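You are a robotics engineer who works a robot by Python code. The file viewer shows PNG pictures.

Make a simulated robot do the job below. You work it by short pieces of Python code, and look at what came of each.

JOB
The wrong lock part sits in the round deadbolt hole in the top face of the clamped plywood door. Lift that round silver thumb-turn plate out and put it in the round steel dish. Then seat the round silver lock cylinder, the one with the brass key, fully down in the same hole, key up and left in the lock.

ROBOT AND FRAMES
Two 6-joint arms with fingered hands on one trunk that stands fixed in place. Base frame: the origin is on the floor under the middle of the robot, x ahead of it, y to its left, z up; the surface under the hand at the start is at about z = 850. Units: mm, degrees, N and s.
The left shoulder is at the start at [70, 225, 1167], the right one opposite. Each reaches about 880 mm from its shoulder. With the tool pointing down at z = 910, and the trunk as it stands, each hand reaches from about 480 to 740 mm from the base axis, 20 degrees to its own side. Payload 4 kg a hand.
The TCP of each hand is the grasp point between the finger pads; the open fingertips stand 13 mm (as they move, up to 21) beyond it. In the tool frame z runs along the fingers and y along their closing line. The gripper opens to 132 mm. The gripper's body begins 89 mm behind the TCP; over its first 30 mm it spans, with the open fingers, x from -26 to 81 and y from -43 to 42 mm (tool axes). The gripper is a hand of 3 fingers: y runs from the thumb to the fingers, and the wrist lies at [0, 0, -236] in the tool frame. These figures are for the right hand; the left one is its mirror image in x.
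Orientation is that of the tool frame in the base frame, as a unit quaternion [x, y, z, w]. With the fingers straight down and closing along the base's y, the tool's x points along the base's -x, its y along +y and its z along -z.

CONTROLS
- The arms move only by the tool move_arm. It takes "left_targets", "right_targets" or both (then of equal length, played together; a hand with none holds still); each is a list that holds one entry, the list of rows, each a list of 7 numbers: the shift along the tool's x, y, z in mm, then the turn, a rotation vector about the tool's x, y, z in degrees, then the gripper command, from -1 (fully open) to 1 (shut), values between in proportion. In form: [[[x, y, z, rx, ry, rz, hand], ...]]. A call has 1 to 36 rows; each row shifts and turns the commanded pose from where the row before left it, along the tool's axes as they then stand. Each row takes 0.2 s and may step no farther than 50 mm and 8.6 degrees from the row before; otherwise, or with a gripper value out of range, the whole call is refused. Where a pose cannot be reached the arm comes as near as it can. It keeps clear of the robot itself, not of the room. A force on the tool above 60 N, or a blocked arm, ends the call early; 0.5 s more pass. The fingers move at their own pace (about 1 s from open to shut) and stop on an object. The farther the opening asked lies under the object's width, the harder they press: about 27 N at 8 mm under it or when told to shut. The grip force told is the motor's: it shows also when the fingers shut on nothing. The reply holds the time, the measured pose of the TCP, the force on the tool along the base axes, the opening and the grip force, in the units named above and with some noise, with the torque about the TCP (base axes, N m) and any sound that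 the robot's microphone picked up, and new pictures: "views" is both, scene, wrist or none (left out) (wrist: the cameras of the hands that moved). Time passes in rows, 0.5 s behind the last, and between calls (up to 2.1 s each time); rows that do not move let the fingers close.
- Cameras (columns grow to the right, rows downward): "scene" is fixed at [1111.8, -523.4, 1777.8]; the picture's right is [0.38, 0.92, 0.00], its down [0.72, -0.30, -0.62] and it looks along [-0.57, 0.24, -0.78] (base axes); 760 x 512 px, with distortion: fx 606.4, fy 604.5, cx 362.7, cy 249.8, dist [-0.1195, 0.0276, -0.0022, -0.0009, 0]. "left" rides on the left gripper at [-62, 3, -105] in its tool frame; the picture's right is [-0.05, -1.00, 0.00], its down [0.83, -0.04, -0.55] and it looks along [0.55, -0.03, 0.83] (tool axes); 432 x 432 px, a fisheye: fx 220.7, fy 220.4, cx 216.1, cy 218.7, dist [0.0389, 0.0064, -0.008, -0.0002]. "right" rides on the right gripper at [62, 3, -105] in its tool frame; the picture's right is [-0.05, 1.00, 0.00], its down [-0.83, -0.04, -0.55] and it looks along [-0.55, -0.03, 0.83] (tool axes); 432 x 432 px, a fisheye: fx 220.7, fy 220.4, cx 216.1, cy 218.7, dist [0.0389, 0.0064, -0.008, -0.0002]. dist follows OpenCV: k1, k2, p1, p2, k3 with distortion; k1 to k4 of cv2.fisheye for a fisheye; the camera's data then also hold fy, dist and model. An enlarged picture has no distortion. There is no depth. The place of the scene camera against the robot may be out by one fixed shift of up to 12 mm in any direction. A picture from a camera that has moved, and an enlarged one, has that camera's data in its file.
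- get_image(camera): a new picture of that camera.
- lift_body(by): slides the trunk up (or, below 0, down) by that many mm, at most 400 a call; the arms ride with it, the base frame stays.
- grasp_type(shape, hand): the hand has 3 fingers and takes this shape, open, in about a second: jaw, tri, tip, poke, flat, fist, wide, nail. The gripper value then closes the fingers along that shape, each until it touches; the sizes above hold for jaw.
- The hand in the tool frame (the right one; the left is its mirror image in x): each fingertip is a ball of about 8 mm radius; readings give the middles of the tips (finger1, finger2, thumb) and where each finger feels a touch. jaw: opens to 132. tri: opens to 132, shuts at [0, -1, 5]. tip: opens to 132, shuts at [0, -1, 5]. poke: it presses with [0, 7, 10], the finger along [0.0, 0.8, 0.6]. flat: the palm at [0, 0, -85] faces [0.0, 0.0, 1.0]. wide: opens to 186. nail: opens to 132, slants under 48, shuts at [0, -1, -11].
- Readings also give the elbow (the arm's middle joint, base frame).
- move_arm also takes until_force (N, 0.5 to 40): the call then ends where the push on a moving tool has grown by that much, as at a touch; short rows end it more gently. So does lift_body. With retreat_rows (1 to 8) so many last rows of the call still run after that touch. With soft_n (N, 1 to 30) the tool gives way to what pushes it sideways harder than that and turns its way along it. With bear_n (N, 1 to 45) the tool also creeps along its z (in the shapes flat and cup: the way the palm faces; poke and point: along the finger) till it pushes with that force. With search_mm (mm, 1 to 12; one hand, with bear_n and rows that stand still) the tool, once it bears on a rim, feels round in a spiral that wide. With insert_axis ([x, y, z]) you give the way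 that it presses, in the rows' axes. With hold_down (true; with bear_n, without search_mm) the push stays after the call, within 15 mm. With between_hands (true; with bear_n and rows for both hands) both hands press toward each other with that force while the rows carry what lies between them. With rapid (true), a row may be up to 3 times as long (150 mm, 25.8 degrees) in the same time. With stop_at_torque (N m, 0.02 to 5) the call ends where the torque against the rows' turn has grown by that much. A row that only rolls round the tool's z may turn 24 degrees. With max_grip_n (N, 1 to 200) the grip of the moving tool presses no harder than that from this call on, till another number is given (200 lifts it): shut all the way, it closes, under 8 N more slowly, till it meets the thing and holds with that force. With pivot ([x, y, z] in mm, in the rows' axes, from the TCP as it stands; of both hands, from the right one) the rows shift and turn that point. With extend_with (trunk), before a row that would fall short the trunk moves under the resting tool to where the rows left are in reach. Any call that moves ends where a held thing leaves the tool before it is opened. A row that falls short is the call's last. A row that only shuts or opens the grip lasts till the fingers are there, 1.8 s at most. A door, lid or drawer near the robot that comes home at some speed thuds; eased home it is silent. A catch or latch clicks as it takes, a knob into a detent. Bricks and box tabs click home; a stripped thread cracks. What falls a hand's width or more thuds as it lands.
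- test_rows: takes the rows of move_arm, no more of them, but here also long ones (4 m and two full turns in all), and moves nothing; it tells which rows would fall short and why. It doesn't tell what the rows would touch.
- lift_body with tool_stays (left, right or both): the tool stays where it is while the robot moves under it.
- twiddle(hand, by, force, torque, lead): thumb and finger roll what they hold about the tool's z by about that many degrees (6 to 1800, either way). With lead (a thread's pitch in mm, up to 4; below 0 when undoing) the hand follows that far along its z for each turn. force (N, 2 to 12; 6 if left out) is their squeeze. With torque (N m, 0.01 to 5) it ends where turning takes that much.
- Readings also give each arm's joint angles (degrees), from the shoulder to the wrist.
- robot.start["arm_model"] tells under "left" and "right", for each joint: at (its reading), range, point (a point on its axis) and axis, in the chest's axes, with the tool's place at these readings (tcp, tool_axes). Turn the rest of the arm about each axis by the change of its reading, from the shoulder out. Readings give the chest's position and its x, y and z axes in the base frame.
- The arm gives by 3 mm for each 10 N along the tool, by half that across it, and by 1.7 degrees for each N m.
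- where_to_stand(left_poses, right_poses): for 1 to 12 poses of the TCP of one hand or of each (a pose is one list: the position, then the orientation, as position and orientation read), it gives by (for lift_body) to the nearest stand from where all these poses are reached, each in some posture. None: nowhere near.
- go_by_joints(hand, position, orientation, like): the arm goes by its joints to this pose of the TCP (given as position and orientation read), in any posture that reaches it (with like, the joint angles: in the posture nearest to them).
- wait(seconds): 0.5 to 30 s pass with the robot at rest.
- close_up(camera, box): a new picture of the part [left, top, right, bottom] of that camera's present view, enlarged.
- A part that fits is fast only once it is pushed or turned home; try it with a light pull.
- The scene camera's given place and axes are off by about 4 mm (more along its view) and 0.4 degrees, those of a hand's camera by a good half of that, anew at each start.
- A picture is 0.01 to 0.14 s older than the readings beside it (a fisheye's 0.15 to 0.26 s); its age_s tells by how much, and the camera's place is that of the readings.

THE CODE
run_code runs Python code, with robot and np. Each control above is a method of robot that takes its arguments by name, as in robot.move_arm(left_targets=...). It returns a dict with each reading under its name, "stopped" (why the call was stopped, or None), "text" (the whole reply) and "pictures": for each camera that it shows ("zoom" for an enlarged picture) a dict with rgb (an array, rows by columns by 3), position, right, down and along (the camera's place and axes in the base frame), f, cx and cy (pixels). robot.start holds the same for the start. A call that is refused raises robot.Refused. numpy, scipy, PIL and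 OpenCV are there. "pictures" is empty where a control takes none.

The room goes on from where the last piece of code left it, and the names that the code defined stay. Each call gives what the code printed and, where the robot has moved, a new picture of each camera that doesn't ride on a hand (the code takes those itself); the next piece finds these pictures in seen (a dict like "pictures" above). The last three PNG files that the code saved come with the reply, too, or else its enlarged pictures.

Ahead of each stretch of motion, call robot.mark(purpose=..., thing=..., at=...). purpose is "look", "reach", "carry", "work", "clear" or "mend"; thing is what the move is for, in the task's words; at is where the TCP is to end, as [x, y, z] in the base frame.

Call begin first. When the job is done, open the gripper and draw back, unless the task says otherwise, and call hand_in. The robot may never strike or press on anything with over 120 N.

Request:
begin()

```text
The code runs in /workdir/runs/start0.
t: 0.0
left_position: [546.8, 224.5, 1118.6]
left_orientation: [0.0, 1.0, 0.0, -0.001]
left_contact_force: [-0.3, -0.1, -0.2]
left_wrist_torque: [-0.04, 0.04, 0.01]
left_width: 131.9
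left_finger_force: 0.1
left_shape: jaw
left_fingertips: [[-12.0, 74.4, 5.4], [12.4, 74.2, 5.2], [0.3, -74.8, 3.7]]
left_joint angles: [158.7, 0.0, 0.0, 90.5, 0.0, -67.1, 90.0]
left_elbow: [216.8, 226.1, 1456.5]
right_position: [520.9, -385.4, 1110.8]
right_orientation: [-0.004, 1.0, 0.0, 0.003]
right_contact_force: [0.0, 0.1, 0.0]
right_wrist_torque: [-0.02, 0.02, 0.05]
right_width: 132.0
right_finger_force: 0.1
right_shape: jaw
right_fingertips: [[12.2, 73.9, 4.8], [-11.6, 73.8, 4.9], [0.3, -74.9, 4.1]]
right_joint angles: [162.8, 27.5, 0.0, 91.0, -27.7, -70.6, -90.0]
right_elbow: [183.8, -373.4, 1429.3]
trunk travel left (down, up): [-700.0, 140.0]
chest position: [23.5, 0.4, 1167.0]
chest axes: [[0.9998, 0.0, -0.0191], [0.0, 1.0, 0.0], [0.0191, 0.0, 0.9998]]
at 0 s; pictures: scene
```

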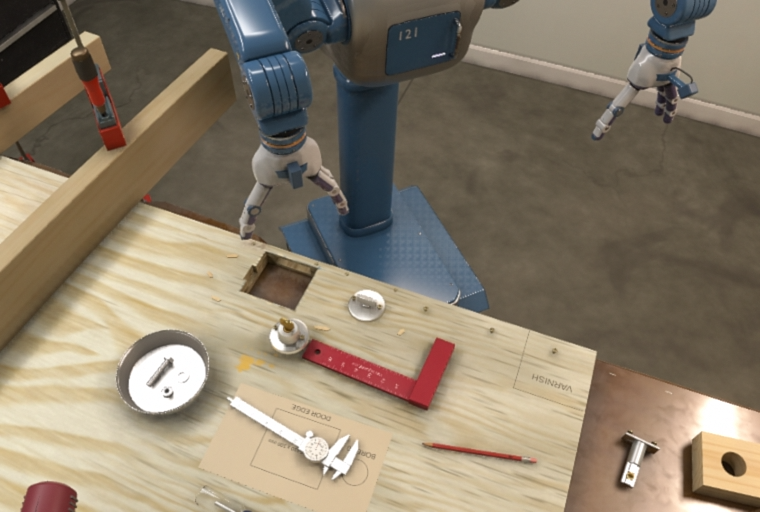

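```python
from PIL import Image
import cv2
print(robot.start.keys())
print({k:v for k,v in robot.start['pictures']['scene'].items() if k!='rgb'})
def save(p,name):
    Image.fromarray(p['rgb']).save(name)
r=robot.close_up(camera='scene',box=[240,260,400,380]); z1=r['pictures']['zoom']; save(z1,'z1.png'); print({k:v for k,v in z1.items() if k!='rgb'}, z1['rgb'].shape)
r=robot.close_up(camera='scene',box=[100,310,260,430]); z2=r['pictures']['zoom']; save(z2,'z2.png')
r=robot.get_image(camera='right'); p0=r['pictures']['right']; save(p0,'r0.png'); print({k:v for k,v in p0.items() if k!='rgb'})
print(robot.start['arm_model'])
```

```text
dict_keys(['stopped', 'text', 't', 'left_position', 'left_orientation', 'left_contact_force', 'left_wrist_torque', 'left_width', 'left_finger_force', 'left_shape', 'left_fingertips', 'left_joint angles', 'left_elbow', 'right_position', 'right_orientation', 'right_contact_force', 'right_wrist_torque', 'right_width', 'right_finger_force', 'right_shape', 'right_fingertips', 'right_joint angles', 'right_elbow', 'trunk travel left (down, up)', 'chest position', 'chest axes', 'pictures', 'arm_model'])
{'position': array([1111.8, -523.4, 1777.8]), 'right': array([0.3844, 0.9231, 0.    ]), 'down': array([ 0.7224, -0.3008, -0.6227]), 'along': array([-0.5748,  0.2394, -0.7825]), 'f': 606.4, 'cx': 362.7, 'cy': 249.8, 'fy': 604.5, 'dist': array([-0.1195,  0.0276, -0.0022, -0.0009,  0.    ]), 'model': 'radial', 'age_s': 0.113}
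{'position': array([1111.8, -523.4, 1777.8]), 'right': array([0.3844, 0.9231, 0.    ]), 'down': array([ 0.7224, -0.3008, -0.6227]), 'along': array([-0.5748,  0.2394, -0.7825]), 'f': 2540.9, 'cx': 561.0, 'cy': -43.2, 'age_s': 0.113} (511, 760, 3)
{'position': array([ 458.1, -384.4, 1216.5]), 'right': array([ 0.0454,  0.9989, -0.0011]), 'down': array([ 0.8298, -0.0371,  0.5569]), 'along': array([ 0.5563, -0.0261, -0.8306]), 'f': 220.7, 'cx': 216.1, 'cy': 218.7, 'fy': 220.4, 'dist': array([ 0.0389,  0.0064, -0.008 , -0.0002]), 'model': 'fisheye', 'age_s': 0.182}
{'left': {'at': [158.7, 0.0, 0.0, 90.54, 0.0, -67.14, 90.0], 'range': [[-66.0, 170.0], [-23.0, 147.0], [0.0, 0.0], [2.0, 144.0], [-164.0, 164.0], [-115.0, 115.0], [-172.0, 172.0]], 'point': [[47.7, 155.0, 1.4], [47.7, 225.0, 1.4], [81.1, 225.0, 92.2], [187.2, 225.0, 293.7], [292.9, 225.0, 285.8], [494.7, 225.0, 209.3], [496.8, 225.0, 154.4]], 'axis': [[0.0, -1.0, 0.0], [-0.9385, 0.0, 0.3454], [0.0, 0.0, 0.0], [0.0, 1.0, 0.0001], [-0.9352, 0.0, 0.3542], [0.0, -1.0, -0.0001], [-0.0369, -0.0001, 0.9993]], 'slides': [False, False, False, False, False, False, False], 'tcp': [503.4, 225.0, -26.8], 'tool_axes': [[-0.9993, 0.0001, -0.0369], [0.0001, 1.0, 0.0001], [0.0369, 0.0001, -0.9993]]}, 'right': {'at': [162.75, 27.54, 0.0, 90.96, -27.71, -70.64, -89.99], 'range': [[-66.0, 170.0], [-23.0, 147.0], [0.0, 0.0], [2.0, 144.0], [-164.0, 164.0], [-115.0, 115.0], [-172.0, 172.0]], 'point': [[47.7, -155.0, 1.4], [47.7, -225.0, 1.4], [71.6, -269.8, 83.8], [156.1, -374.2, 267.7], [261.1, -387.3, 263.4], [467.5, -385.6, 200.3], [469.8, -385.6, 145.3]], 'axis': [[0.0, -1.0, 0.0], [0.9605, 0.0, -0.2782], [0.0, 0.0, 0.0], [0.1286, 0.8866, 0.4442], [0.9562, 0.0078, -0.2925], [0.0083, -1.0, 0.0006], [0.041, -0.0002, -0.9992]], 'slides':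 [False, False, False, False, False, False, False], 'tcp': [477.2, -385.6, -35.9], 'tool_axes': [[-0.9991, -0.0082, -0.041], [-0.0082, 1.0, -0.0006], [0.041, -0.0002, -0.9992]]}}
at 0 s; pictures: z1.png, z2.png, r0.png
```

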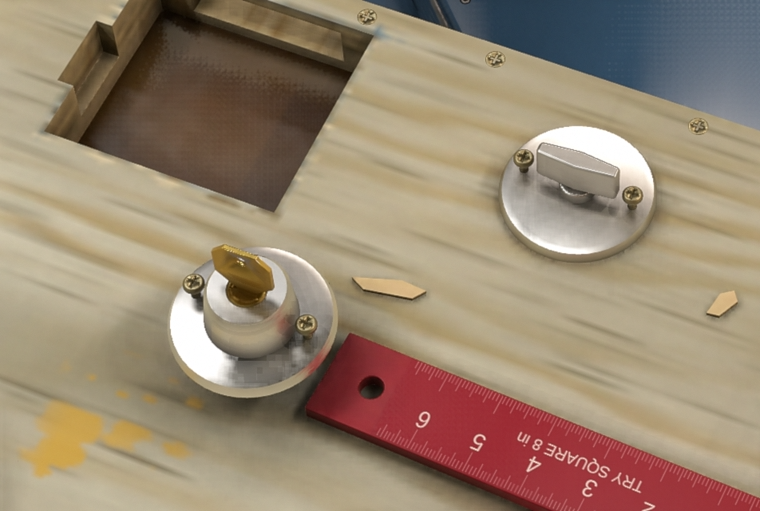

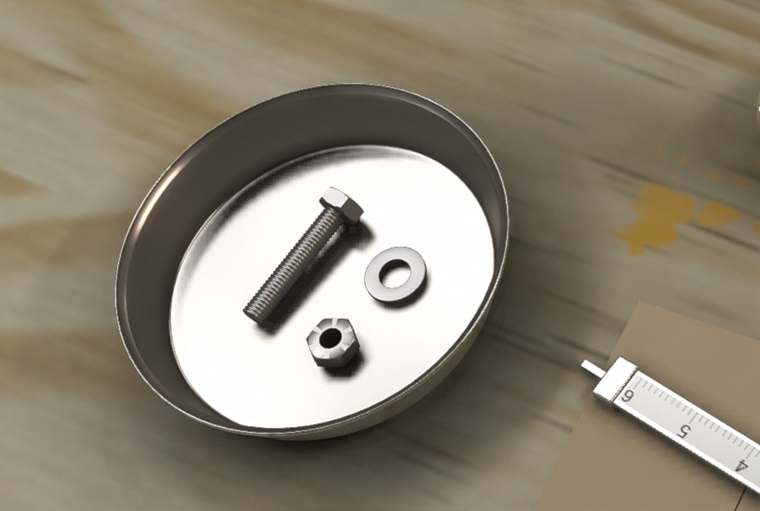

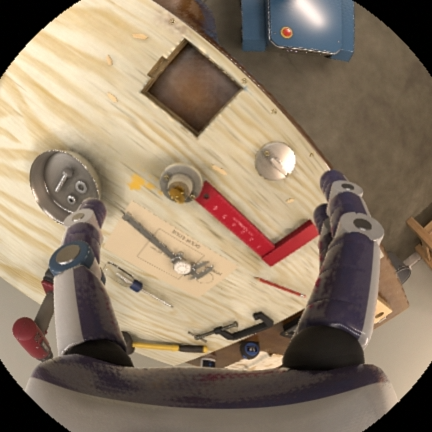

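```python
def zoom(cam,box,name):
    r=robot.close_up(camera=cam,box=box); z=r['pictures']['zoom']; save(z,name); print(name,{k:v for k,v in z.items() if k!='rgb'}, z['rgb'].shape); return z
zA=zoom('scene',[330,280,402,330],'zA.png')
zB=zoom('scene',[250,308,328,362],'zB.png')
zC=zoom('right',[145,115,305,225],'zC.png')
```

```text
zA.png {'position': array([1111.8, -523.4, 1777.8]), 'right': array([0.3844, 0.9231, 0.    ]), 'down': array([ 0.7224, -0.3008, -0.6227]), 'along': array([-0.5748,  0.2394, -0.7825]), 'f': 6145.8, 'cx': 346.2, 'cy': -307.2, 'age_s': 0.113} (511, 760, 3)
zB.png {'position': array([1111.8, -523.4, 1777.8]), 'right': array([0.3844, 0.9231, 0.    ]), 'down': array([ 0.7224, -0.3008, -0.6227]), 'along': array([-0.5748,  0.2394, -0.7825]), 'f': 5618.4, 'cx': 1067.5, 'cy': -542.2, 'age_s': 0.113} (511, 760, 3)
zC.png {'position': array([ 458.1, -384.4, 1216.5]), 'right': array([ 0.0454,  0.9989, -0.0011]), 'down': array([ 0.8298, -0.0371,  0.5569]), 'along': array([ 0.5563, -0.0261, -0.8306]), 'f': 532.6, 'cx': 189.6, 'cy': 349.2, 'age_s': 0.182} (432, 432, 3)
at 0 s; pictures: zA.png, zB.png, zC.png
```

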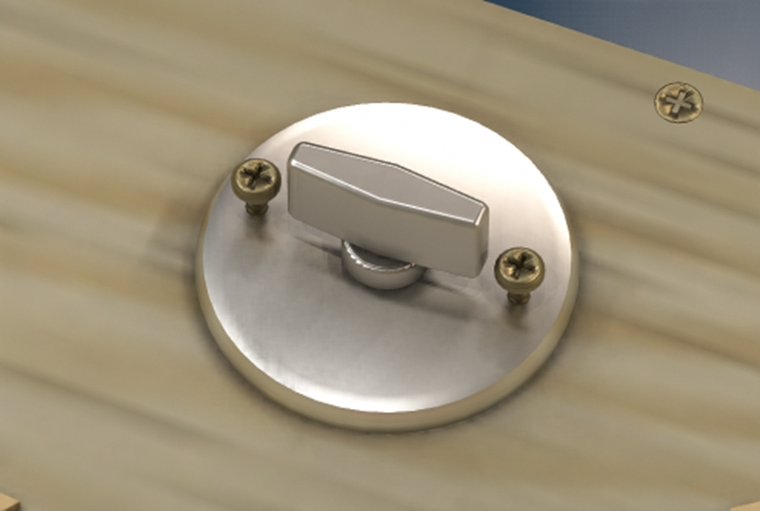

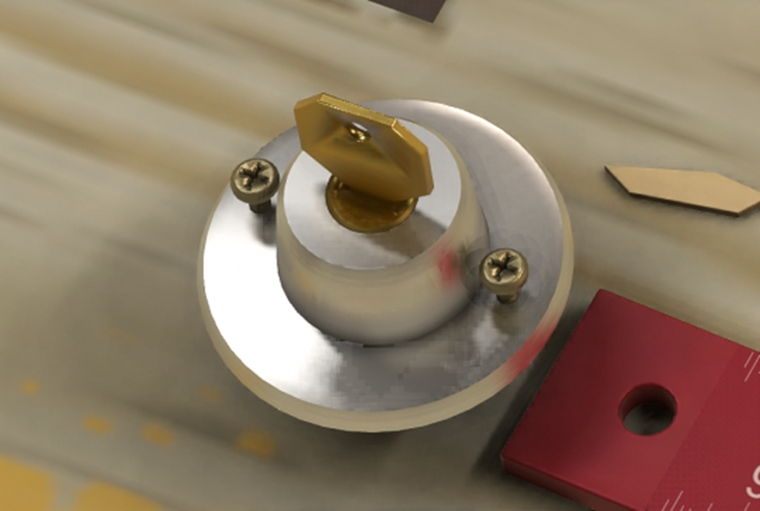

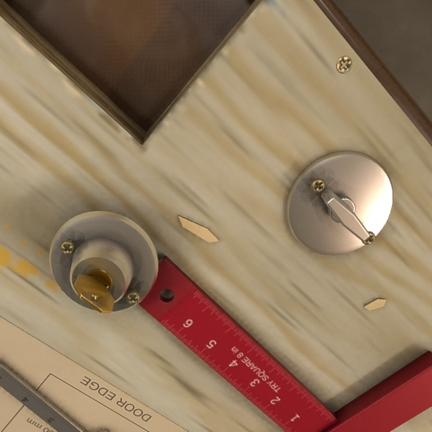

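```python
zD=zoom('right',[245,130,305,190],'zD.png')
zE=zoom('right',[152,152,212,212],'zE.png')
r=robot.get_image(camera='left'); pl=r['pictures']['left']; save(pl,'l0.png'); print({k:v for k,v in pl.items() if k!='rgb'})
```

```text
zD.png {'position': array([ 458.1, -384.4, 1216.5]), 'right': array([ 0.0454,  0.9989, -0.0011]), 'down': array([ 0.8298, -0.0371,  0.5569]), 'along': array([ 0.5563, -0.0261, -0.8306]), 'f': 1377.2, 'cx': -182.0, 'cy': 613.2, 'age_s': 0.182} (432, 432, 3)
zE.png {'position': array([ 458.1, -384.4, 1216.5]), 'right': array([ 0.0454,  0.9989, -0.0011]), 'down': array([ 0.8298, -0.0371,  0.5569]), 'along': array([ 0.5563, -0.0261, -0.8306]), 'f': 1494.0, 'cx': 458.6, 'cy': 476.9, 'age_s': 0.182} (432, 432, 3)
{'position': array([ 610.4,  230. , 1224.2]), 'right': array([ 5.150e-02, -9.987e-01,  4.000e-04]), 'down': array([-0.8304, -0.0426,  0.5556]), 'along': array([-0.5548, -0.0289, -0.8314]), 'f': 220.7, 'cx': 216.1, 'cy': 218.7, 'fy': 220.4, 'dist': array([ 0.0389,  0.0064, -0.008 , -0.0002]), 'model': 'fisheye', 'age_s': 0.222}
at 0 s; pictures: zD.png, zE.png, l0.png
```

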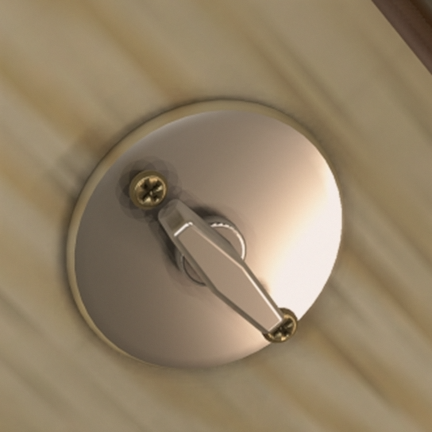

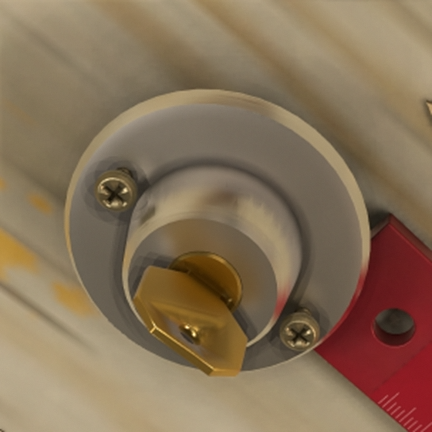

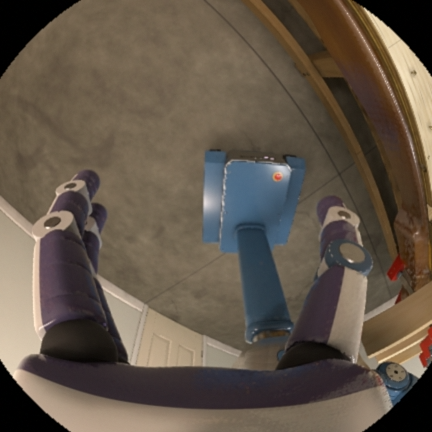

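```python
def ray(p,u,v):
    if p.get('model')=='fisheye':
        K=np.array([[p['f'],0,p['cx']],[0,p['fy'],p['cy']],[0,0,1]])
        x,y=cv2.fisheye.undistortPoints(np.array([[[u,v]]],float),K,np.array(p['dist'],float))[0,0]
    elif p.get('model')=='radial':
        K=np.array([[p['f'],0,p['cx']],[0,p['fy'],p['cy']],[0,0,1]])
        x,y=cv2.undistortPoints(np.array([[[u,v]]],float),K,np.array(p['dist'],float))[0,0]
    else:
        x=(u-p['cx'])/p['f']; y=(v-p['cy'])/p['f']
    d=x*np.array(p['right'])+y*np.array(p['down'])+np.array(p['along'])
    return np.array(p['position'],float),d/np.linalg.norm(d)
def tri(*obs):
    A=np.zeros((3,3));b=np.zeros(3);rs=[]
    for p,u,v in obs:
        o,d=ray(p,u,v);M=np.eye(3)-np.outer(d,d);A+=M;b+=M@o;rs.append((o,M))
    X=np.linalg.solve(A,b)
    return X,[round(float(np.linalg.norm(M@(X-o))),2) for o,M in rs]
def onz(p,u,v,z):
    o,d=ray(p,u,v);return o+d*(z-o[2])/d[2]
def proj(p,X):
    X=np.atleast_2d(X)-p['position']
    c=np.stack([X@p['right'],X@p['down'],X@p['along']],1)
    if p.get('model')=='fisheye':
        K=np.array([[p['f'],0,p['cx']],[0,p['fy'],p['cy']],[0,0,1]])
        return cv2.fisheye.projectPoints(c[None],np.zeros(3),np.zeros(3),K,np.array(p['dist'],float))[0][0]
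    if p.get('model')=='radial':
        K=np.array([[p['f'],0,p['cx']],[0,p['fy'],p['cy']],[0,0,1]])
        return cv2.projectPoints(c,np.zeros(3),np.zeros(3),K,np.array(p['dist'],float))[0][:,0]
    return np.stack([c[:,0]/c[:,2]*p['f']+p['cx'],c[:,1]/c[:,2]*p['f']+p['cy']],1)
np.set_printoptions(precision=1,suppress=True)
print('plate screw L',tri((zA,256,175),(zD,148,190)))
print('plate screw R',tri((zA,520,264),(zD,282,328)))
print('turn top L',tri((zA,298,151),(zD,184,229)))
print('turn top R',tri((zA,481,213),(zD,277,328)))
print('cyl screw L',tri((zB,254,176),(zE,115,191)))
print('cyl screw R',tri((zB,504,267),(zE,299,335)))
print('key hole',tri((zB,358,130),(zE,190,333)))
print('door screw',tri((zA,679,102),(zC,344,64)))
print('mortise corner',tri((z1,276,212),(zC,142,145)))
print('square hole',tri((z1,371,387),(zC,166,295)))
print('chip',tri((z1,353,278),(zC,178,215)), tri((z1,427,292),(zC,219,241)))
```

```text
plate screw L (array([ 557.6, -311.1,  897.7]), [1.77, 1.77])
plate screw R (array([ 592.4, -276.2,  898.7]), [1.27, 1.27])
turn top L (array([ 563.1, -305.2,  909.4]), [1.44, 1.44])
turn top R (array([ 587.4, -281.4,  910.5]), [1.19, 1.19])
cyl screw L (array([ 578.9, -459.2,  925.6]), [2.48, 2.48])
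cyl screw R (array([ 613.9, -424.6,  926.2]), [2.33, 2.33])
key hole (array([ 596.4, -442. ,  956.2]), [1.96, 1.96])
door screw (array([ 509.7, -240.4,  793.9]), [36.99, 36.99])
mortise corner (array([ 533.5, -414.1,  882.9]), [2.69, 2.69])
square hole (array([ 630.9, -406.5,  891.2]), [2.38, 2.38])
chip (array([ 577.1, -395.2,  884.2]), [2.4, 2.4]) (array([ 595.6, -369.5,  884.9]), [2.07, 2.07])
at 0 s; pictures: none, as the robot has not moved
```

```python
zF=zoom('right',[22,140,112,230],'zF.png')
zG=zoom('scene',[105,322,225,422],'zG.png')
zH=zoom('scene',[0,0,380,400],'zH.png')
```

```text
zF.png {'position': array([ 458.1, -384.4, 1216.5]), 'right': array([ 0.,  1., -0.]), 'down': array([ 0.8, -0. ,  0.6]), 'along': array([ 0.6, -0. , -0.8]), 'f': 608.9, 'cx': 739.5, 'cy': 345.5, 'age_s': 0.182} (432, 432, 3)
zG.png {'position': array([1111.8, -523.4, 1777.8]), 'right': array([0.4, 0.9, 0. ]), 'down': array([ 0.7, -0.3, -0.6]), 'along': array([-0.6,  0.2, -0.8]), 'f': 2930.1, 'cx': 1357.8, 'cy': -353.2, 'age_s': 0.113} (511, 760, 3)
zH.png {'position': array([1111.8, -523.4, 1777.8]), 'right': array([0.4, 0.9, 0. ]), 'down': array([ 0.7, -0.3, -0.6]), 'along': array([-0.6,  0.2, -0.8]), 'f': 730.0, 'cx': 521.4, 'cy': 319.2, 'age_s': 0.113} (511, 760, 3)
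at 0 s; pictures: zF.png, zG.png, zH.png
```

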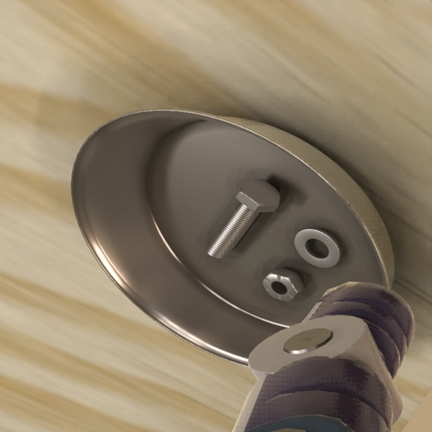

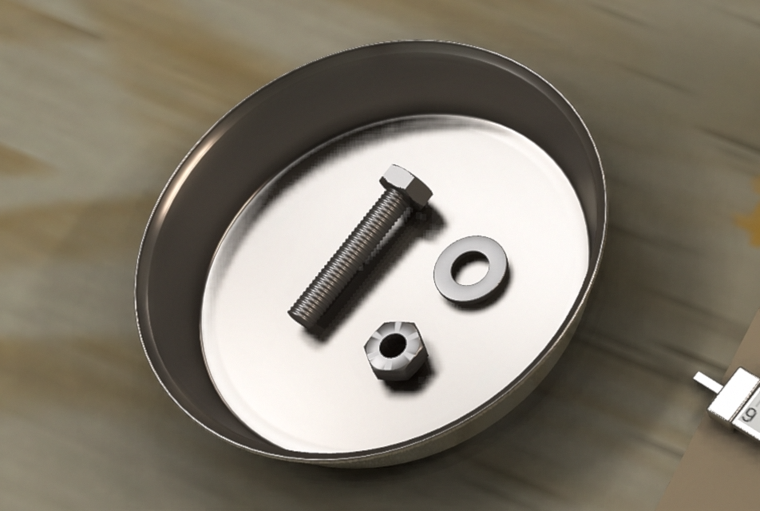

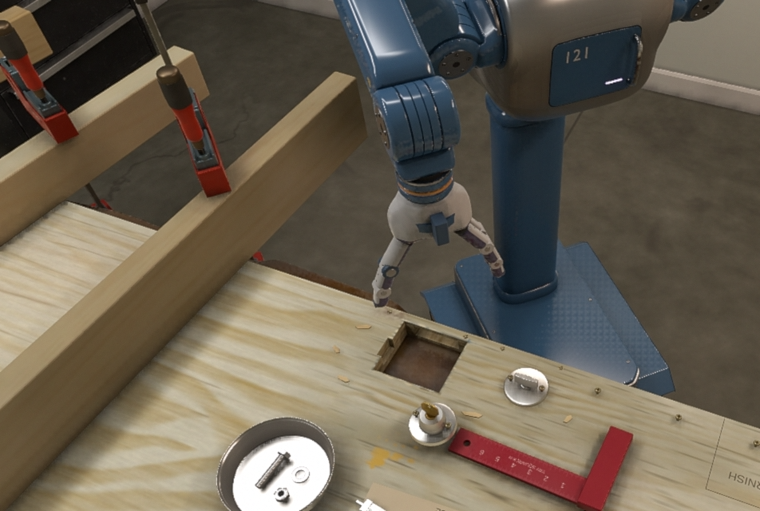

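```python
np.set_printoptions(precision=2,suppress=True)
sc=robot.start['pictures']['scene']
print(proj(sc,[[458.1,-384.4,1216.5],[610.4,230,1224.2],[520.9,-385.4,1110.8],[583,-384,1216]]))
print('washer',tri((zG,470,268),(zF,317,247)))
print('nut',tri((zG,393,345),(zF,279,287)))
print('bolt end',tri((zG,301,317),(zF,214,253)))
print('bolt head',tri((zG,407,184),(zF,258,195)))
from scipy.optimize import least_squares
def fitcirc(obs,x0,fixz=None):
    def res(x):
        z=x[2] if fixz is None else fixz
        out=[]
        for p,pts in obs:
            for u,v in pts:
                X=onz(p,u,v,z); out.append(np.hypot(X[0]-x[0],X[1]-x[1])-x[3])
        if fixz is not None: out.append(x[2]-fixz)
        return out
    s=least_squares(res,x0); return s.x,np.round(s.fun,1)
rimG=[(136,290),(160,196),(230,113),(330,56),(420,41),(520,65),(590,140),(606,210),(580,300),(500,390),(400,448),(310,461),(220,436),(160,372)]
rimF=[(71,185),(85,140),(120,116),(160,110),(220,118),(290,152),(350,205),(385,270),(90,250),(130,297),(190,342),(235,360)]
print('rim',fitcirc([(zG,rimG),(zF,rimF)],[630,-600,920,70]))
flG=[(201,320),(215,250),(270,180),(350,131),(440,115),(520,135),(575,195),(589,250),(230,405),(280,448)]
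print('floor',fitcirc([(zG,flG)],[630,-600,920,70],fixz=887))
zI=zoom('scene',[230,120,370,250],'zI.png')
```

```text
[[275.27 133.15]
 [686.48  92.46]
 [295.17 213.99]
 [304.56 192.21]]
washer (array([ 593.3 , -625.84,  900.63]), [3.22, 3.22])
nut (array([ 614.18, -653.52,  906.83]), [3.27, 3.27])
bolt end (array([ 592.14, -679.39,  906.34]), [3.87, 3.87])
bolt head (array([ 559.64, -637.61,  908.79]), [3.16, 3.16])
rim (array([ 587.52, -649.12,  927.52,   74.16]), array([-3.6, -3.8, -4.3, -3.1, -1.9, -0.3,  0.9,  2.3,  1.8,  0.2,  1.4,
        0.9, -0.8, -3.5,  4.3,  4.2,  3.3,  2.1,  1.4, -0.5, -1.7, -2.9,
        4.1,  1.5,  0.2, -2.3]))
floor (array([ 583.07, -648.44,  887.  ,   62.9 ]), array([-0.1,  0.9, -0. , -0.3, -0.3,  0.2, -0.2,  0.2, -0.7,  0.3,  0. ]))
zI.png {'position': array([1111.8, -523.4, 1777.8]), 'right': array([0.38, 0.92, 0.  ]), 'down': array([ 0.72, -0.3 , -0.62]), 'along': array([-0.57,  0.24, -0.78]), 'f': 2353.0, 'cx': 625.5, 'cy': 509.8, 'age_s': 0.113} (511, 760, 3)
at 0 s; pictures: zI.png
```

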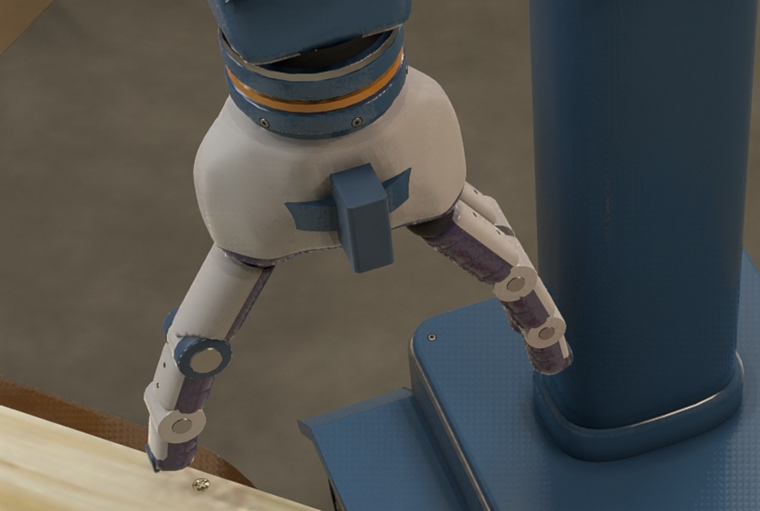

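```python
from scipy.spatial.transform import Rotation as Rot, Slerp
def Rdown(yaw):  # tool pointing down, turned by yaw about base z from the start pose
    return Rot.from_euler('z',yaw,degrees=True)*Rot.from_quat([0,1,0,0])
def gw(w): return float(np.clip(1-2*w/132,-1,1))
S={'p':np.array(robot.start['right_position'],float),'R':Rot.from_quat(robot.start['right_orientation']),'g':-1.0}
def rows_from(poses):
    p,R=S['p'],S['R'];rows=[]
    for q,Q,g in poses:
        d=R.inv().apply(q-p); rv=(R.inv()*Q).as_rotvec(degrees=True)
        rows.append([float(x) for x in (*d,*rv,g)]); p,R=q,Q
    return rows
def line(q,Q=None,g=None,n=8,ease=True):
    Q=S['R'] if Q is None else Q; g=S['g'] if g is None else g; q=np.array(q,float)
    sl=Slerp([0,1],Rot.concatenate([S['R'],Q])); out=[]
    for i in range(1,n+1):
        t=i/n; s=(0.5*t+0.5*(1-np.cos(np.pi*t))/2) if ease else t
        out.append((S['p']+(q-S['p'])*s,sl(min(s,1)),S['g']+(g-S['g'])*s))
    return out
def show(r):
    print('stopped',r['stopped'],'| t',r['t'])
    for k in ['right_position','right_orientation','right_contact_force','right_wrist_torque','right_width','right_finger_force','right_fingertips','right_joint angles']: print(' ',k,r.get(k))
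    ex=[k for k in r if k not in robot.start]
    for k in ex: print('  *',k,r[k])
def go(poses,**kw):
    rows=rows_from(poses)
    r=robot.move_arm(right_targets=[rows],**kw)
    S['p'],S['R'],S['g']=poses[-1]
    show(r); return r
YAW=44.5
for P in ([575,-293.6,909],[565,-670,935],[596,-442,935]):
    print(robot.test_rows(right_targets=[rows_from([(np.array(P,float),Rdown(YAW),0.0)])])['text'])
robot.mark(purpose='reach',thing='thumb-turn plate',at=[575,-294,910])
r=go(line([575,-293.6,972],Rdown(YAW),gw(44),n=9))
p1=robot.get_image(camera='right')['pictures']['right']; save(p1,'r1.png')
uv=proj(p1,[575,-293.6,895])[0]; print(uv)
zJ=zoom('right',[int(uv[0]-50),int(uv[1]-50),int(uv[0]+50),int(uv[1]+50)],'zJ.png')
uv=proj(p1,[596,-442,930])[0]; print(uv)
zK=zoom('right',[max(0,int(uv[0]-50)),int(uv[1]-50),int(uv[0]+50),int(uv[1]+50)],'zK.png')
```

```text
every row is in reach
right fingertips at the last pose, as now bent (base frame): [[512.0, -249.0, 905.0], [529.0, -232.0, 905.0], [625.0, -347.0, 906.0]]
right hand would fall short: row 1 (row 1: joint 6 at its end (1 is at the shoulder); short by 33.0 mm and 4.0 degrees; no clear posture reaches the last pose from here; it does with the tool turned by [-21.0, -21.0, 0.0] degrees about the base axes; with extend_with the robot looks for a place from which the rows are in reach)
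right fingertips at the last pose, as now bent (base frame): [[503.0, -626.0, 931.0], [520.0, -609.0, 931.0], [616.0, -723.0, 932.0]]
every row is in reach
right fingertips at the last pose, as now bent (base frame): [[533.0, -398.0, 931.0], [550.0, -381.0, 931.0], [646.0, -495.0, 932.0]]
stopped None | t 3.1
  right_position [573.0, -293.0, 972.5]
  right_orientation [-0.379, 0.925, 0.003, 0.0]
  right_contact_force [0.4, 0.0, -0.2]
  right_wrist_torque [0.01, 0.04, 0.01]
  right_width 43.2
  right_finger_force 0.0
  right_fingertips [[12.5, 30.1, 4.7], [-12.0, 30.3, 4.9], [0.4, -30.9, 3.8]]
  right_joint angles [142.6, 11.7, 0.0, 92.0, -11.8, -49.6, -134.3]
  * right joints allow a turn about the tool's z of [300.0, -30.0]
[216.05 162.36]
zJ.png {'position': array([ 527.8, -336.5, 1078.5]), 'right': array([-0.66,  0.75,  0.  ]), 'down': array([0.62, 0.55, 0.56]), 'along': array([ 0.41,  0.37, -0.83]), 'f': 866.6, 'cx': 216.3, 'cy': 458.0, 'age_s': 0.177} (432, 432, 3)
[44.81 84.01]
zK.png {'position': array([ 527.8, -336.5, 1078.5]), 'right': array([-0.66,  0.75,  0.  ]), 'down': array([0.62, 0.55, 0.56]), 'along': array([ 0.41,  0.37, -0.83]), 'f': 254.1, 'cx': 544.7, 'cy': 544.7, 'age_s': 0.177} (432, 432, 3)
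at 3 s; pictures: scene, r1.png, zJ.png, zK.png
```

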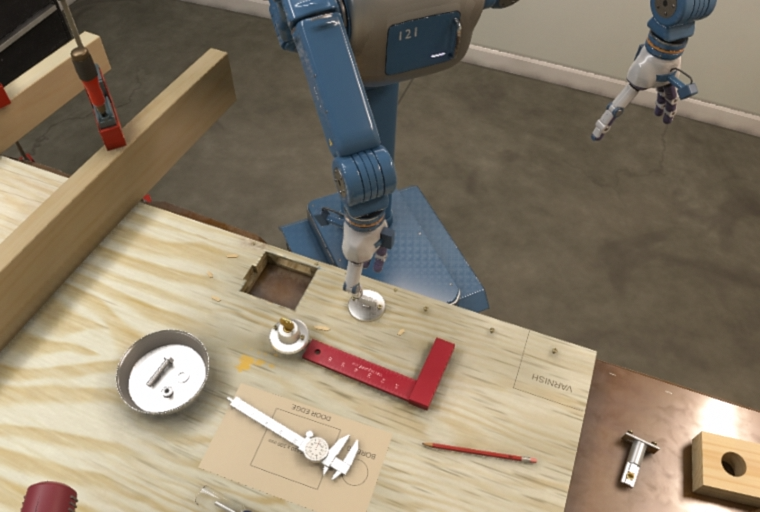

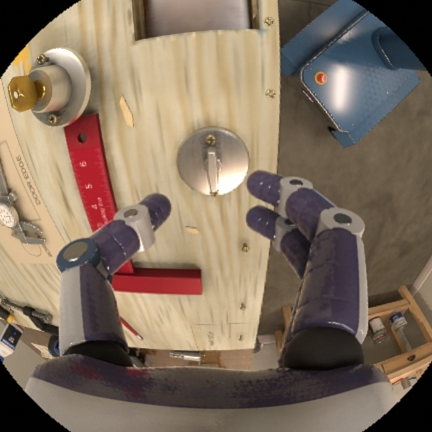

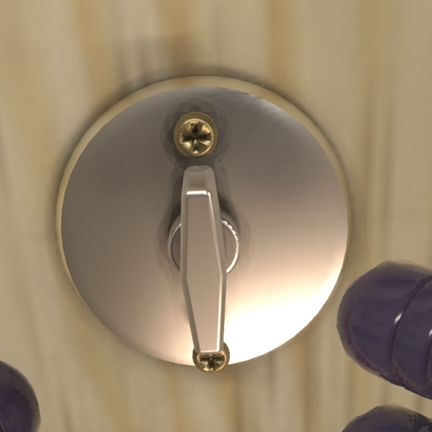

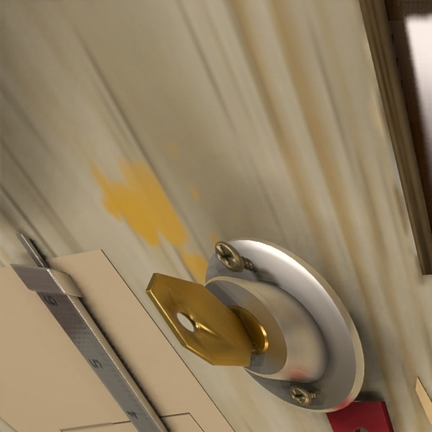

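```python
zL=zoom('right',[5,40,105,140],'zL.png')
print('plate screw L',tri((zJ,196,135),(zD,148,190)), tri((zJ,196,135),(zA,256,175)))
print('plate screw R',tri((zJ,211,359),(zD,282,328)), tri((zJ,211,359),(zA,520,264)))
print('turn top L',tri((zJ,198,193),(zD,184,229)), tri((zJ,198,193),(zA,298,151)))
print('turn top R',tri((zJ,210,352),(zD,277,328)), tri((zJ,210,352),(zA,481,213)))
print('cyl screw L',tri((zK,227,255),(zE,115,191)), tri((zK,227,255),(zB,254,176)))
print('cyl screw R',tri((zK,301,397),(zE,299,335)), tri((zK,301,397),(zB,504,267)))
print('key hole',tri((zK,186,321),(zE,190,333)), tri((zK,186,321),(zB,358,130)))
for yw in (30,20,10,0):
    print(yw,robot.test_rows(right_targets=[rows_from([(np.array([565,-670,935.]),Rdown(yw),0.0)])])['text'])
print(robot.test_rows(right_targets=[rows_from([(np.array([596,-442,935.]),Rdown(44.5),0.0)])]))
```

```text
zL.png {'position': array([ 527.8, -336.5, 1078.5]), 'right': array([-0.66,  0.75,  0.  ]), 'down': array([0.62, 0.55, 0.56]), 'along': array([ 0.41,  0.37, -0.83]), 'f': 248.0, 'cx': 531.6, 'cy': 531.6, 'age_s': 0.177} (432, 432, 3)
plate screw L (array([ 568.56, -305.26,  862.46]), [0.28, 0.28]) (array([ 560.99, -311.05,  903.52]), [0.34, 0.34])
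plate screw R (array([ 644.06, -235.32,  777.06]), [1.29, 1.29]) (array([ 595.32, -276.76,  903.97]), [0.35, 0.35])
turn top L (array([ 577.16, -296.76,  868.68]), [0.49, 0.49]) (array([ 566.49, -305.49,  915.07]), [0.37, 0.37])
turn top R (array([ 628.22, -249.57,  813.96]), [0.99, 0.99]) (array([ 589.96, -281.8 ,  915.  ]), [0.31, 0.31])
cyl screw L (array([ 582.79, -463.37,  920.67]), [2.29, 2.29]) (array([ 582.11, -457.23,  929.31]), [0.08, 0.08])
cyl screw R (array([ 620.04, -427.83,  918.83]), [2.38, 2.38]) (array([ 616.47, -422.46,  929.24]), [0.3, 0.3])
key hole (array([ 599.31, -444.07,  955.46]), [2.63, 2.63]) (array([ 599.52, -440.6 ,  960.2 ]), [0.07, 0.07])
30 right hand would fall short: row 1 (row 1: the arm is stretched; short by 33.0 mm and 1.0 degrees; no clear posture reaches the last pose from here; it does with the tool turned by [-26.0, -15.0, 0.0] degrees about the base axes; with extend_with the robot looks for a place from which the rows are in reach)
right fingertips at the last pose, as now bent (base frame): [[538.0, -650.0, 931.0], [558.0, -638.0, 931.0], [579.0, -697.0, 932.0]]
20 right hand would fall short: row 1 (row 1: the arm is stretched; short by 31.0 mm and 2.0 degrees; no clear posture reaches the last pose from here; it does with the tool turned by [-28.0, -10.0, 0.0] degrees about the base axes; with extend_with the robot looks for a place from which the rows are in reach)
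right fingertips at the last pose, as now bent (base frame): [[541.0, -646.0, 931.0], [564.0, -638.0, 931.0], [574.0, -699.0, 932.0]]
10 right hand would fall short: row 1 (row 1: the arm is stretched; short by 33.0 mm and 3.0 degrees; no clear posture reaches the last pose from here; it does with the tool turned by [-30.0, -5.0, 0.0] degrees about the base axes; with extend_with the robot looks for a place from which the rows are in reach)
right fingertips at the last pose, as now bent (base frame): [[546.0, -642.0, 931.0], [570.0, -638.0, 931.0], [568.0, -700.0, 932.0]]
0 right hand would fall short: row 1 (row 1: the arm is stretched; short by 33.0 mm and 4.0 degrees; no clear posture reaches the last pose from here; it does with the tool turned by [-30.0, 0.0, 0.0] degrees about the base axes; with extend_with the robot looks for a place from which the rows are in reach)
right fingertips at the last pose, as now bent (base frame): [[551.0, -640.0, 931.0], [575.0, -640.0, 931.0], [563.0, -701.0, 932.0]]
{'stopped': None, 'text': 'every row is in reach\nright fingertips at the last pose, as now bent (base frame): [[564.0, -429.0, 931.0], [581.0, -412.0, 931.0], [615.0, -464.0, 932.0]]', 'every row is in reach': '', 'right fingertips at the last pose, as now bent (base frame)': [[564.0, -429.0, 931.0], [581.0, -412.0, 931.0], [615.0, -464.0, 932.0]], 'pictures': {}}
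at 3 s; pictures: scene, zL.png
```

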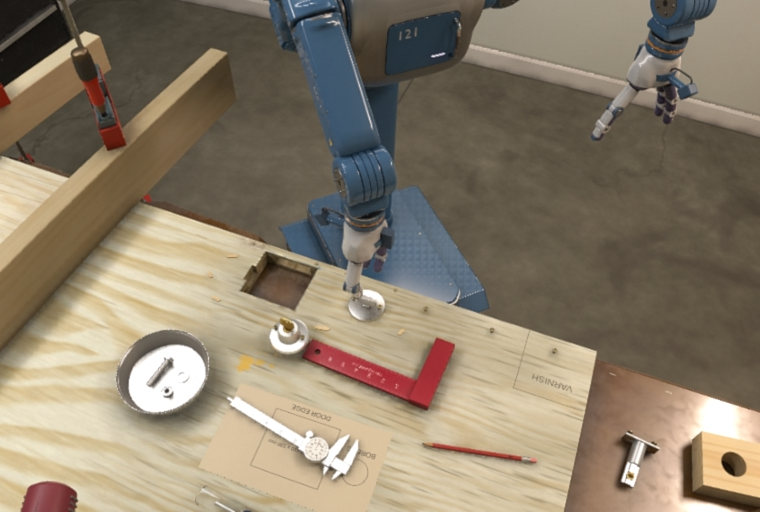

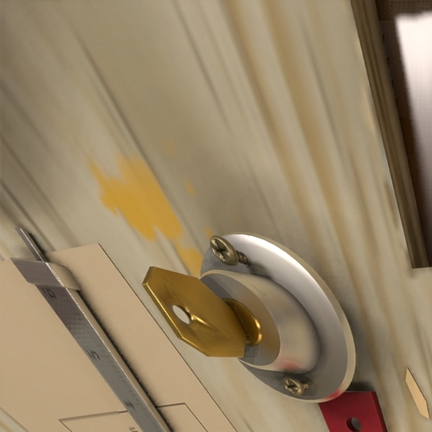

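```python
zM=zoom('right',[130,165,310,255],'zM.png')
zN=zoom('scene',[325,235,405,305],'zN.png')
zO=zoom('right',[100,10,290,150],'zO.png')
print(r['text'])
```

```text
zM.png {'position': array([ 527.8, -336.5, 1078.5]), 'right': array([-0.66,  0.75,  0.  ]), 'down': array([0.62, 0.55, 0.56]), 'along': array([ 0.41,  0.37, -0.83]), 'f': 494.1, 'cx': 205.5, 'cy': 237.2, 'age_s': 0.177} (432, 432, 3)
zN.png {'position': array([1111.8, -523.4, 1777.8]), 'right': array([0.38, 0.92, 0.  ]), 'down': array([ 0.72, -0.3 , -0.62]), 'along': array([-0.57,  0.24, -0.78]), 'f': 4404.6, 'cx': 363.1, 'cy': 107.7, 'age_s': 0.141} (511, 760, 3)
zO.png {'position': array([ 527.8, -336.5, 1078.5]), 'right': array([-0.66,  0.75,  0.  ]), 'down': array([0.62, 0.55, 0.56]), 'along': array([ 0.41,  0.37, -0.83]), 'f': 327.7, 'cx': 272.3, 'cy': 513.8, 'age_s': 0.177} (432, 432, 3)
t: 3.1
left_position: [546.3, 225.1, 1118.2]
left_orientation: [0.0, 1.0, 0.0, -0.001]
left_contact_force: [-1.0, -0.4, 1.0]
left_wrist_torque: [0.01, 0.01, 0.01]
left_width: 131.9
left_finger_force: 0.1
left_shape: jaw
left_fingertips: [[-12.0, 74.4, 5.4], [12.4, 74.2, 5.2], [0.3, -74.8, 3.7]]
left_joint angles: [158.5, 0.0, 0.0, 90.5, 0.0, -67.1, 90.0]
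left_elbow: [214.0, 223.6, 1455.8]
right_position: [573.0, -293.0, 972.5]
right_orientation: [-0.379, 0.925, 0.003, 0.0]
right_contact_force: [0.4, 0.0, -0.2]
right_wrist_torque: [0.01, 0.04, 0.01]
right_width: 43.2
right_finger_force: 0.0
right_shape: jaw
right_fingertips: [[12.5, 30.1, 4.7], [-12.0, 30.3, 4.9], [0.4, -30.9, 3.8]]
right_joint angles: [142.6, 11.7, 0.0, 92.0, -11.8, -49.6, -134.3]
right_elbow: [285.7, -288.8, 1399.3]
right joints allow a turn about the tool's z of: [300.0, -30.0]
trunk travel left (down, up): [-700.0, 140.0]
chest position: [21.2, -0.4, 1166.2]
chest axes: [[0.9998, 0.0, -0.0189], [0.0, 1.0, 0.0001], [0.0189, -0.0001, 0.9998]]
at 3 s; pictures: zM.png, zN.png, zO.png
```

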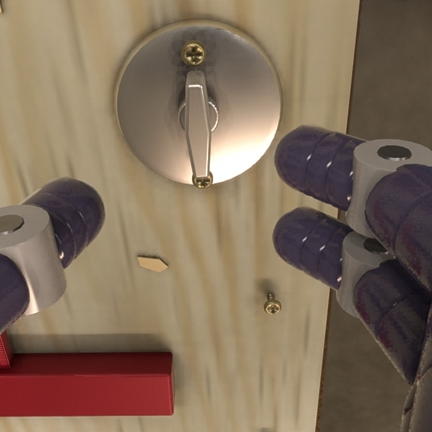

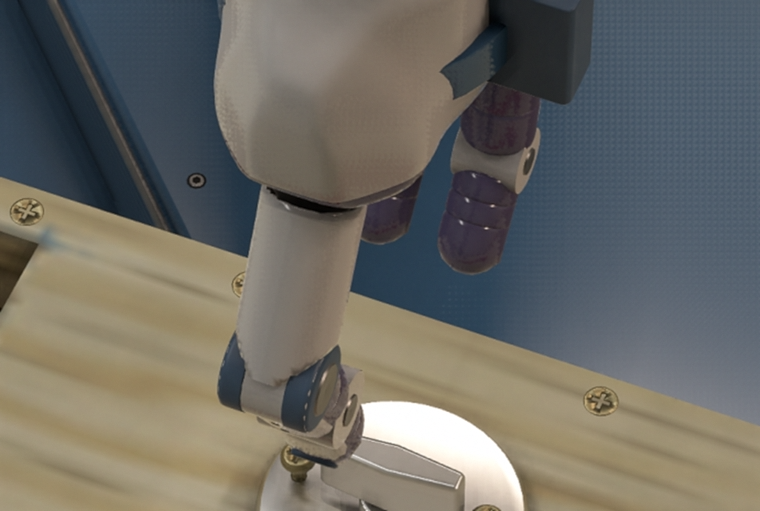

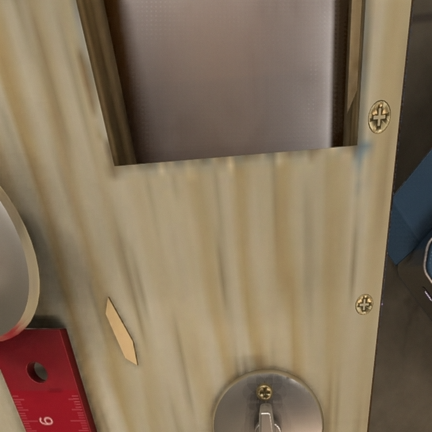

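```python
R1=Rot.from_quat(r['right_orientation']); P1=np.array(r['right_position']); tips1=np.array(r['right_fingertips'])
T1=P1+R1.apply(tips1)
print('pred zM',proj(zM,T1)); print('pred zN',proj(zN,T1))
R0=Rot.from_quat(robot.start['right_orientation']); P0=np.array(robot.start['right_position']); T0=P0+R0.apply(np.array(robot.start['right_fingertips']))
print('pred zI',proj(zI,T0)); print('pred p0',proj(p0,T0))
for p,P,R in ((p0,P0,R0),(p1,P1,R1)):
    print(R.inv().apply(p['position']-P), np.round(R.inv().apply([p['right'],p['down'],p['along']]),4).tolist())
def draw(p,pts,name,rad=None,scale=1):
    im=p['rgb'].copy()
    if scale!=1: im=cv2.resize(im,None,fx=scale,fy=scale,interpolation=cv2.INTER_CUBIC)
    for X in np.atleast_2d(pts):
        u,v=(proj(p,X)[0]+0.5)*scale-0.5
        cv2.circle(im,(int(u*16),int(v*16)),16,(0,255,0),-1,cv2.LINE_AA,4)
        if rad:
            d=np.dot(X-p['position'],p['along']); cv2.circle(im,(int(u*16),int(v*16)),int(16*rad*p['f']/d*scale),(0,255,0),1,cv2.LINE_AA,4)
    Image.fromarray(im).save(name)
draw(zM,T1,'a.png',8,2); draw(zN,T1,'b.png',8); draw(zI,T0,'c.png',8)
```

```text
pred zM [[336.11 149.8 ]
 [327.97 234.17]
 [ 93.14 206.04]]
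pred zN [[387.94 195.23]
 [486.58 227.82]
 [332.67 411.16]]
pred zI [[532.41 302.34]
 [554.88 343.55]
 [174.08 435.66]]
pred p0 [[341.98 180.61]
 [333.78 214.1 ]
 [100.99 209.31]]
[  62.15    1.5  -106.07] [[-0.0534, 0.9985, 0.0014], [-0.8328, -0.0438, -0.5519], [-0.5511, -0.0305, 0.8339]]
[  62.49    1.31 -106.14] [[-0.0505, 0.9988, 0.0018], [-0.8313, -0.0411, -0.5542], [-0.5534, -0.0295, 0.8324]]
at 3 s; pictures: a.png, b.png, c.png
```

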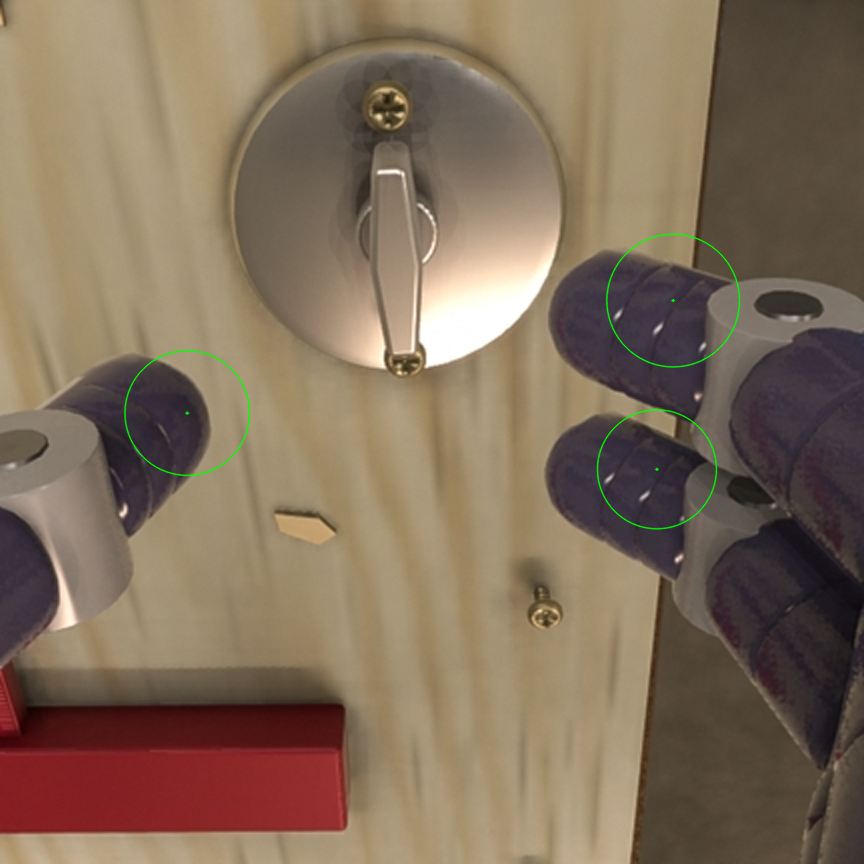

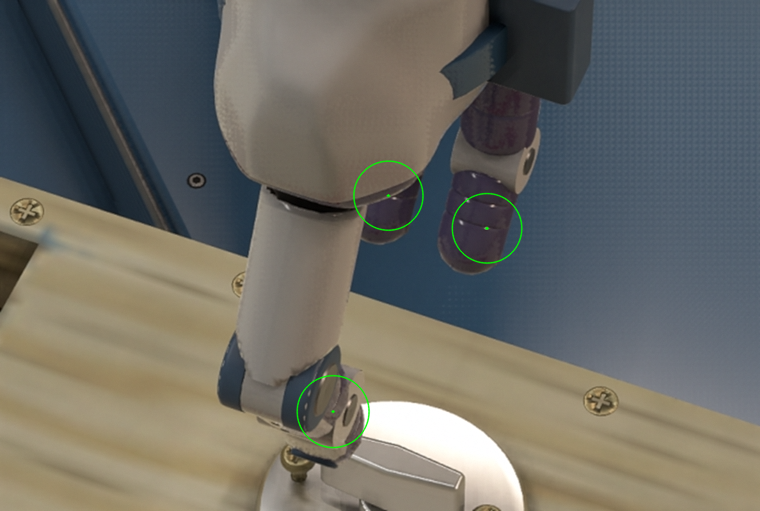

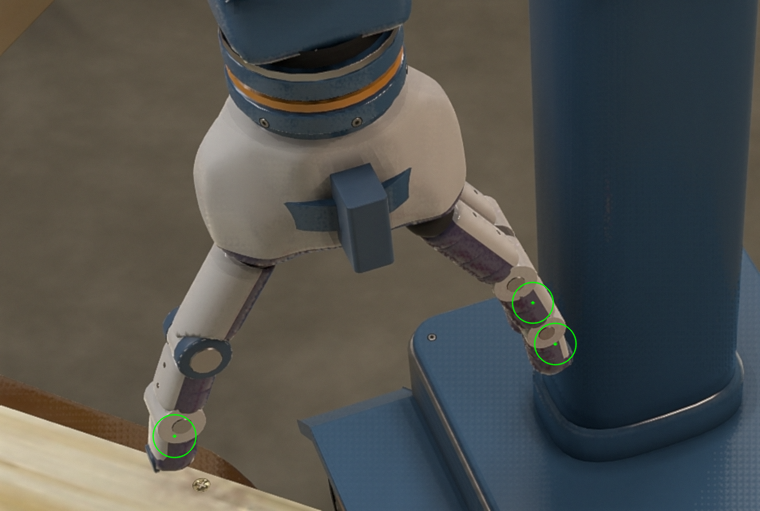

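```python
def isscene(p): return abs(p['position'][2]-1777.8)<1
def corr(p,c):
    q=dict(p); B=np.array([p['right'],p['down'],p['along']],float).T
    k=c[:6] if isscene(p) else c[6:12]
    q['position']=np.array(p['position'])+B@k[:3]
    B2=B@Rot.from_rotvec(k[3:],degrees=True).as_matrix()
    q['right'],q['down'],q['along']=B2.T
    return q
PTS={
'pL':[(zA,256,175),(zD,148,190),(zJ,196,135)],
'pR':[(zA,520,264),(zD,282,328),(zJ,211,359)],
'tL':[(zA,298,151),(zD,184,229),(zJ,198,193)],
'tR':[(zA,481,213),(zD,277,328),(zJ,210,352)],
'cL':[(zB,254,176),(zE,115,191),(zK,227,255)],
'cR':[(zB,504,267),(zE,299,335),(zK,301,397)],
'kh':[(zB,358,130),(zE,190,333),(zK,186,321)],
'mc':[(z1,276,212),(zC,142,145),(zO,114,166)],
'sh':[(z1,371,387),(zC,166,295),(zO,37,372)],
'c1':[(z1,353,278),(zC,178,215),(zO,108,296)],
'c2':[(z1,427,292),(zC,219,241),(zO,137,366)],
's1':[(z1,495,59),(zC,344,64),(zO,364,304)],
's0':[(z1,367,16),(zN,27,211),(zO,379,116)],
's2':[(zA,679,102),(zM,272.5,307)],
'wa':[(zG,470,268),(zF,317,247)],
'nu':[(zG,393,345),(zF,279,287)],
'be':[(zG,301,317),(zF,214,253)],
'bh':[(zG,407,184),(zF,258,195)],
}
FIX=[(zM,T1[0],309,157,1.0),(zM,T1[1],303,236,1.0),(zM,T1[2],71,208,1.0),(zN,T1[1],470,241,1.5),(zN,T1[0],384,211,2),(zI,T0[2],173,451,2.5),(zI,T0[1],549,355,2.5)]
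def BA(PTS,FIX):
    names=list(PTS); X0=np.array([tri(*PTS[n])[0] for n in names])
    def res(x):
        c=x[:12]; X=x[12:].reshape(-1,3); out=list(c/np.array([7,7,9,.4,.4,.4,3,3,3,.3,.3,.3]))
        for n,Xi in zip(names,X):
            for p,u,v in PTS[n]:
                q=corr(p,c); d=np.dot(Xi-q['position'],q['along'])
                out+=list((proj(q,Xi)[0]-[u,v])*d/p['f']/0.5)
        for p,Xi,u,v,s in FIX:
            q=corr(p,c); d=np.dot(Xi-q['position'],q['along'])
            out+=list((proj(q,Xi)[0]-[u,v])*d/p['f']/s)
        return np.array(out)
    s=least_squares(res,np.r_[np.zeros(12),X0.ravel()],loss='soft_l1',f_scale=2)
    cov=np.linalg.inv(s.jac.T@s.jac); sd=np.sqrt(np.diag(cov))
    print('c',s.x[:12],'\nsd',sd[:12],'cost',s.cost)
    W={n:X for n,X in zip(names,s.x[12:].reshape(-1,3))}
    for i,n in enumerate(names): print(n,W[n],sd[12+3*i:15+3*i],tri(*[(corr(p,s.x[:12]),u,v) for p,u,v in PTS[n]])[1])
    print(s.fun[-2*len(FIX):])
    return s.x[:12],W
C,W=BA(PTS,FIX)
```

```text
c [ 3.   -6.3  -9.02 -0.12 -0.01  0.02  5.79 -1.19 -0.03 -0.14  0.15  0.26] 
sd [3.64 4.59 3.83 0.26 0.2  0.23 0.67 0.69 1.13 0.16 0.16 0.22] cost 55.04109385975614
pL [ 556.62 -306.48  900.98] [0.62 0.62 1.44] [0.37, 0.2, 0.18]
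pR [ 591.47 -271.64  901.58] [0.68 0.67 1.37] [0.31, 0.11, 0.4]
tL [ 562.13 -300.68  912.66] [0.62 0.61 1.38] [0.29, 0.15, 0.43]
tR [ 586.22 -276.82  913.12] [0.66 0.65 1.35] [0.26, 0.36, 0.54]
cL [ 577.53 -454.43  926.31] [0.96 0.84 1.33] [0.1, 0.02, 0.09]
cR [ 612.61 -419.37  926.5 ] [0.95 0.82 1.35] [0.27, 0.53, 0.62]
kh [ 594.93 -437.4   957.81] [0.92 0.84 1.27] [0.3, 0.54, 0.34]
mc [ 532.55 -409.27  885.1 ] [0.8  0.72 1.53] [0.32, 0.27, 0.25]
sh [ 629.77 -401.58  892.27] [0.97 0.81 1.41] [0.26, 0.27, 0.03]
c1 [ 575.88 -390.48  886.13] [0.83 0.71 1.47] [0.38, 0.06, 0.33]
c2 [ 594.48 -364.58  886.89] [0.81 0.7  1.44] [0.14, 0.09, 0.06]
s1 [ 495.09 -294.69  886.24] [0.54 0.62 1.65] [0.17, 0.37, 0.27]
s0 [ 452.02 -338.75  887.13] [1.19 0.7  2.69] [0.19, 0.11, 0.26]
s2 [ 598.75 -245.52  949.5 ] [1.7  1.55 1.75] [5.12, 5.12]
wa [ 591.93 -622.92  898.7 ] [1.6  1.36 1.93] [0.09, 0.09]
nu [ 612.92 -651.04  904.67] [1.73 1.46 1.97] [0.06, 0.06]
be [ 590.61 -677.4   903.89] [1.78 1.58 2.04] [0.42, 0.42]
bh [ 558.   -634.87  906.64] [1.58 1.41 1.95] [0.26, 0.26]
[ 0.34 -0.94  0.56  0.25 -0.48  0.53  0.5   0.59 -0.99  0.16 -0.3  -0.39
 -0.13  0.23]
at 3 s; pictures: none, as the robot has not moved
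```

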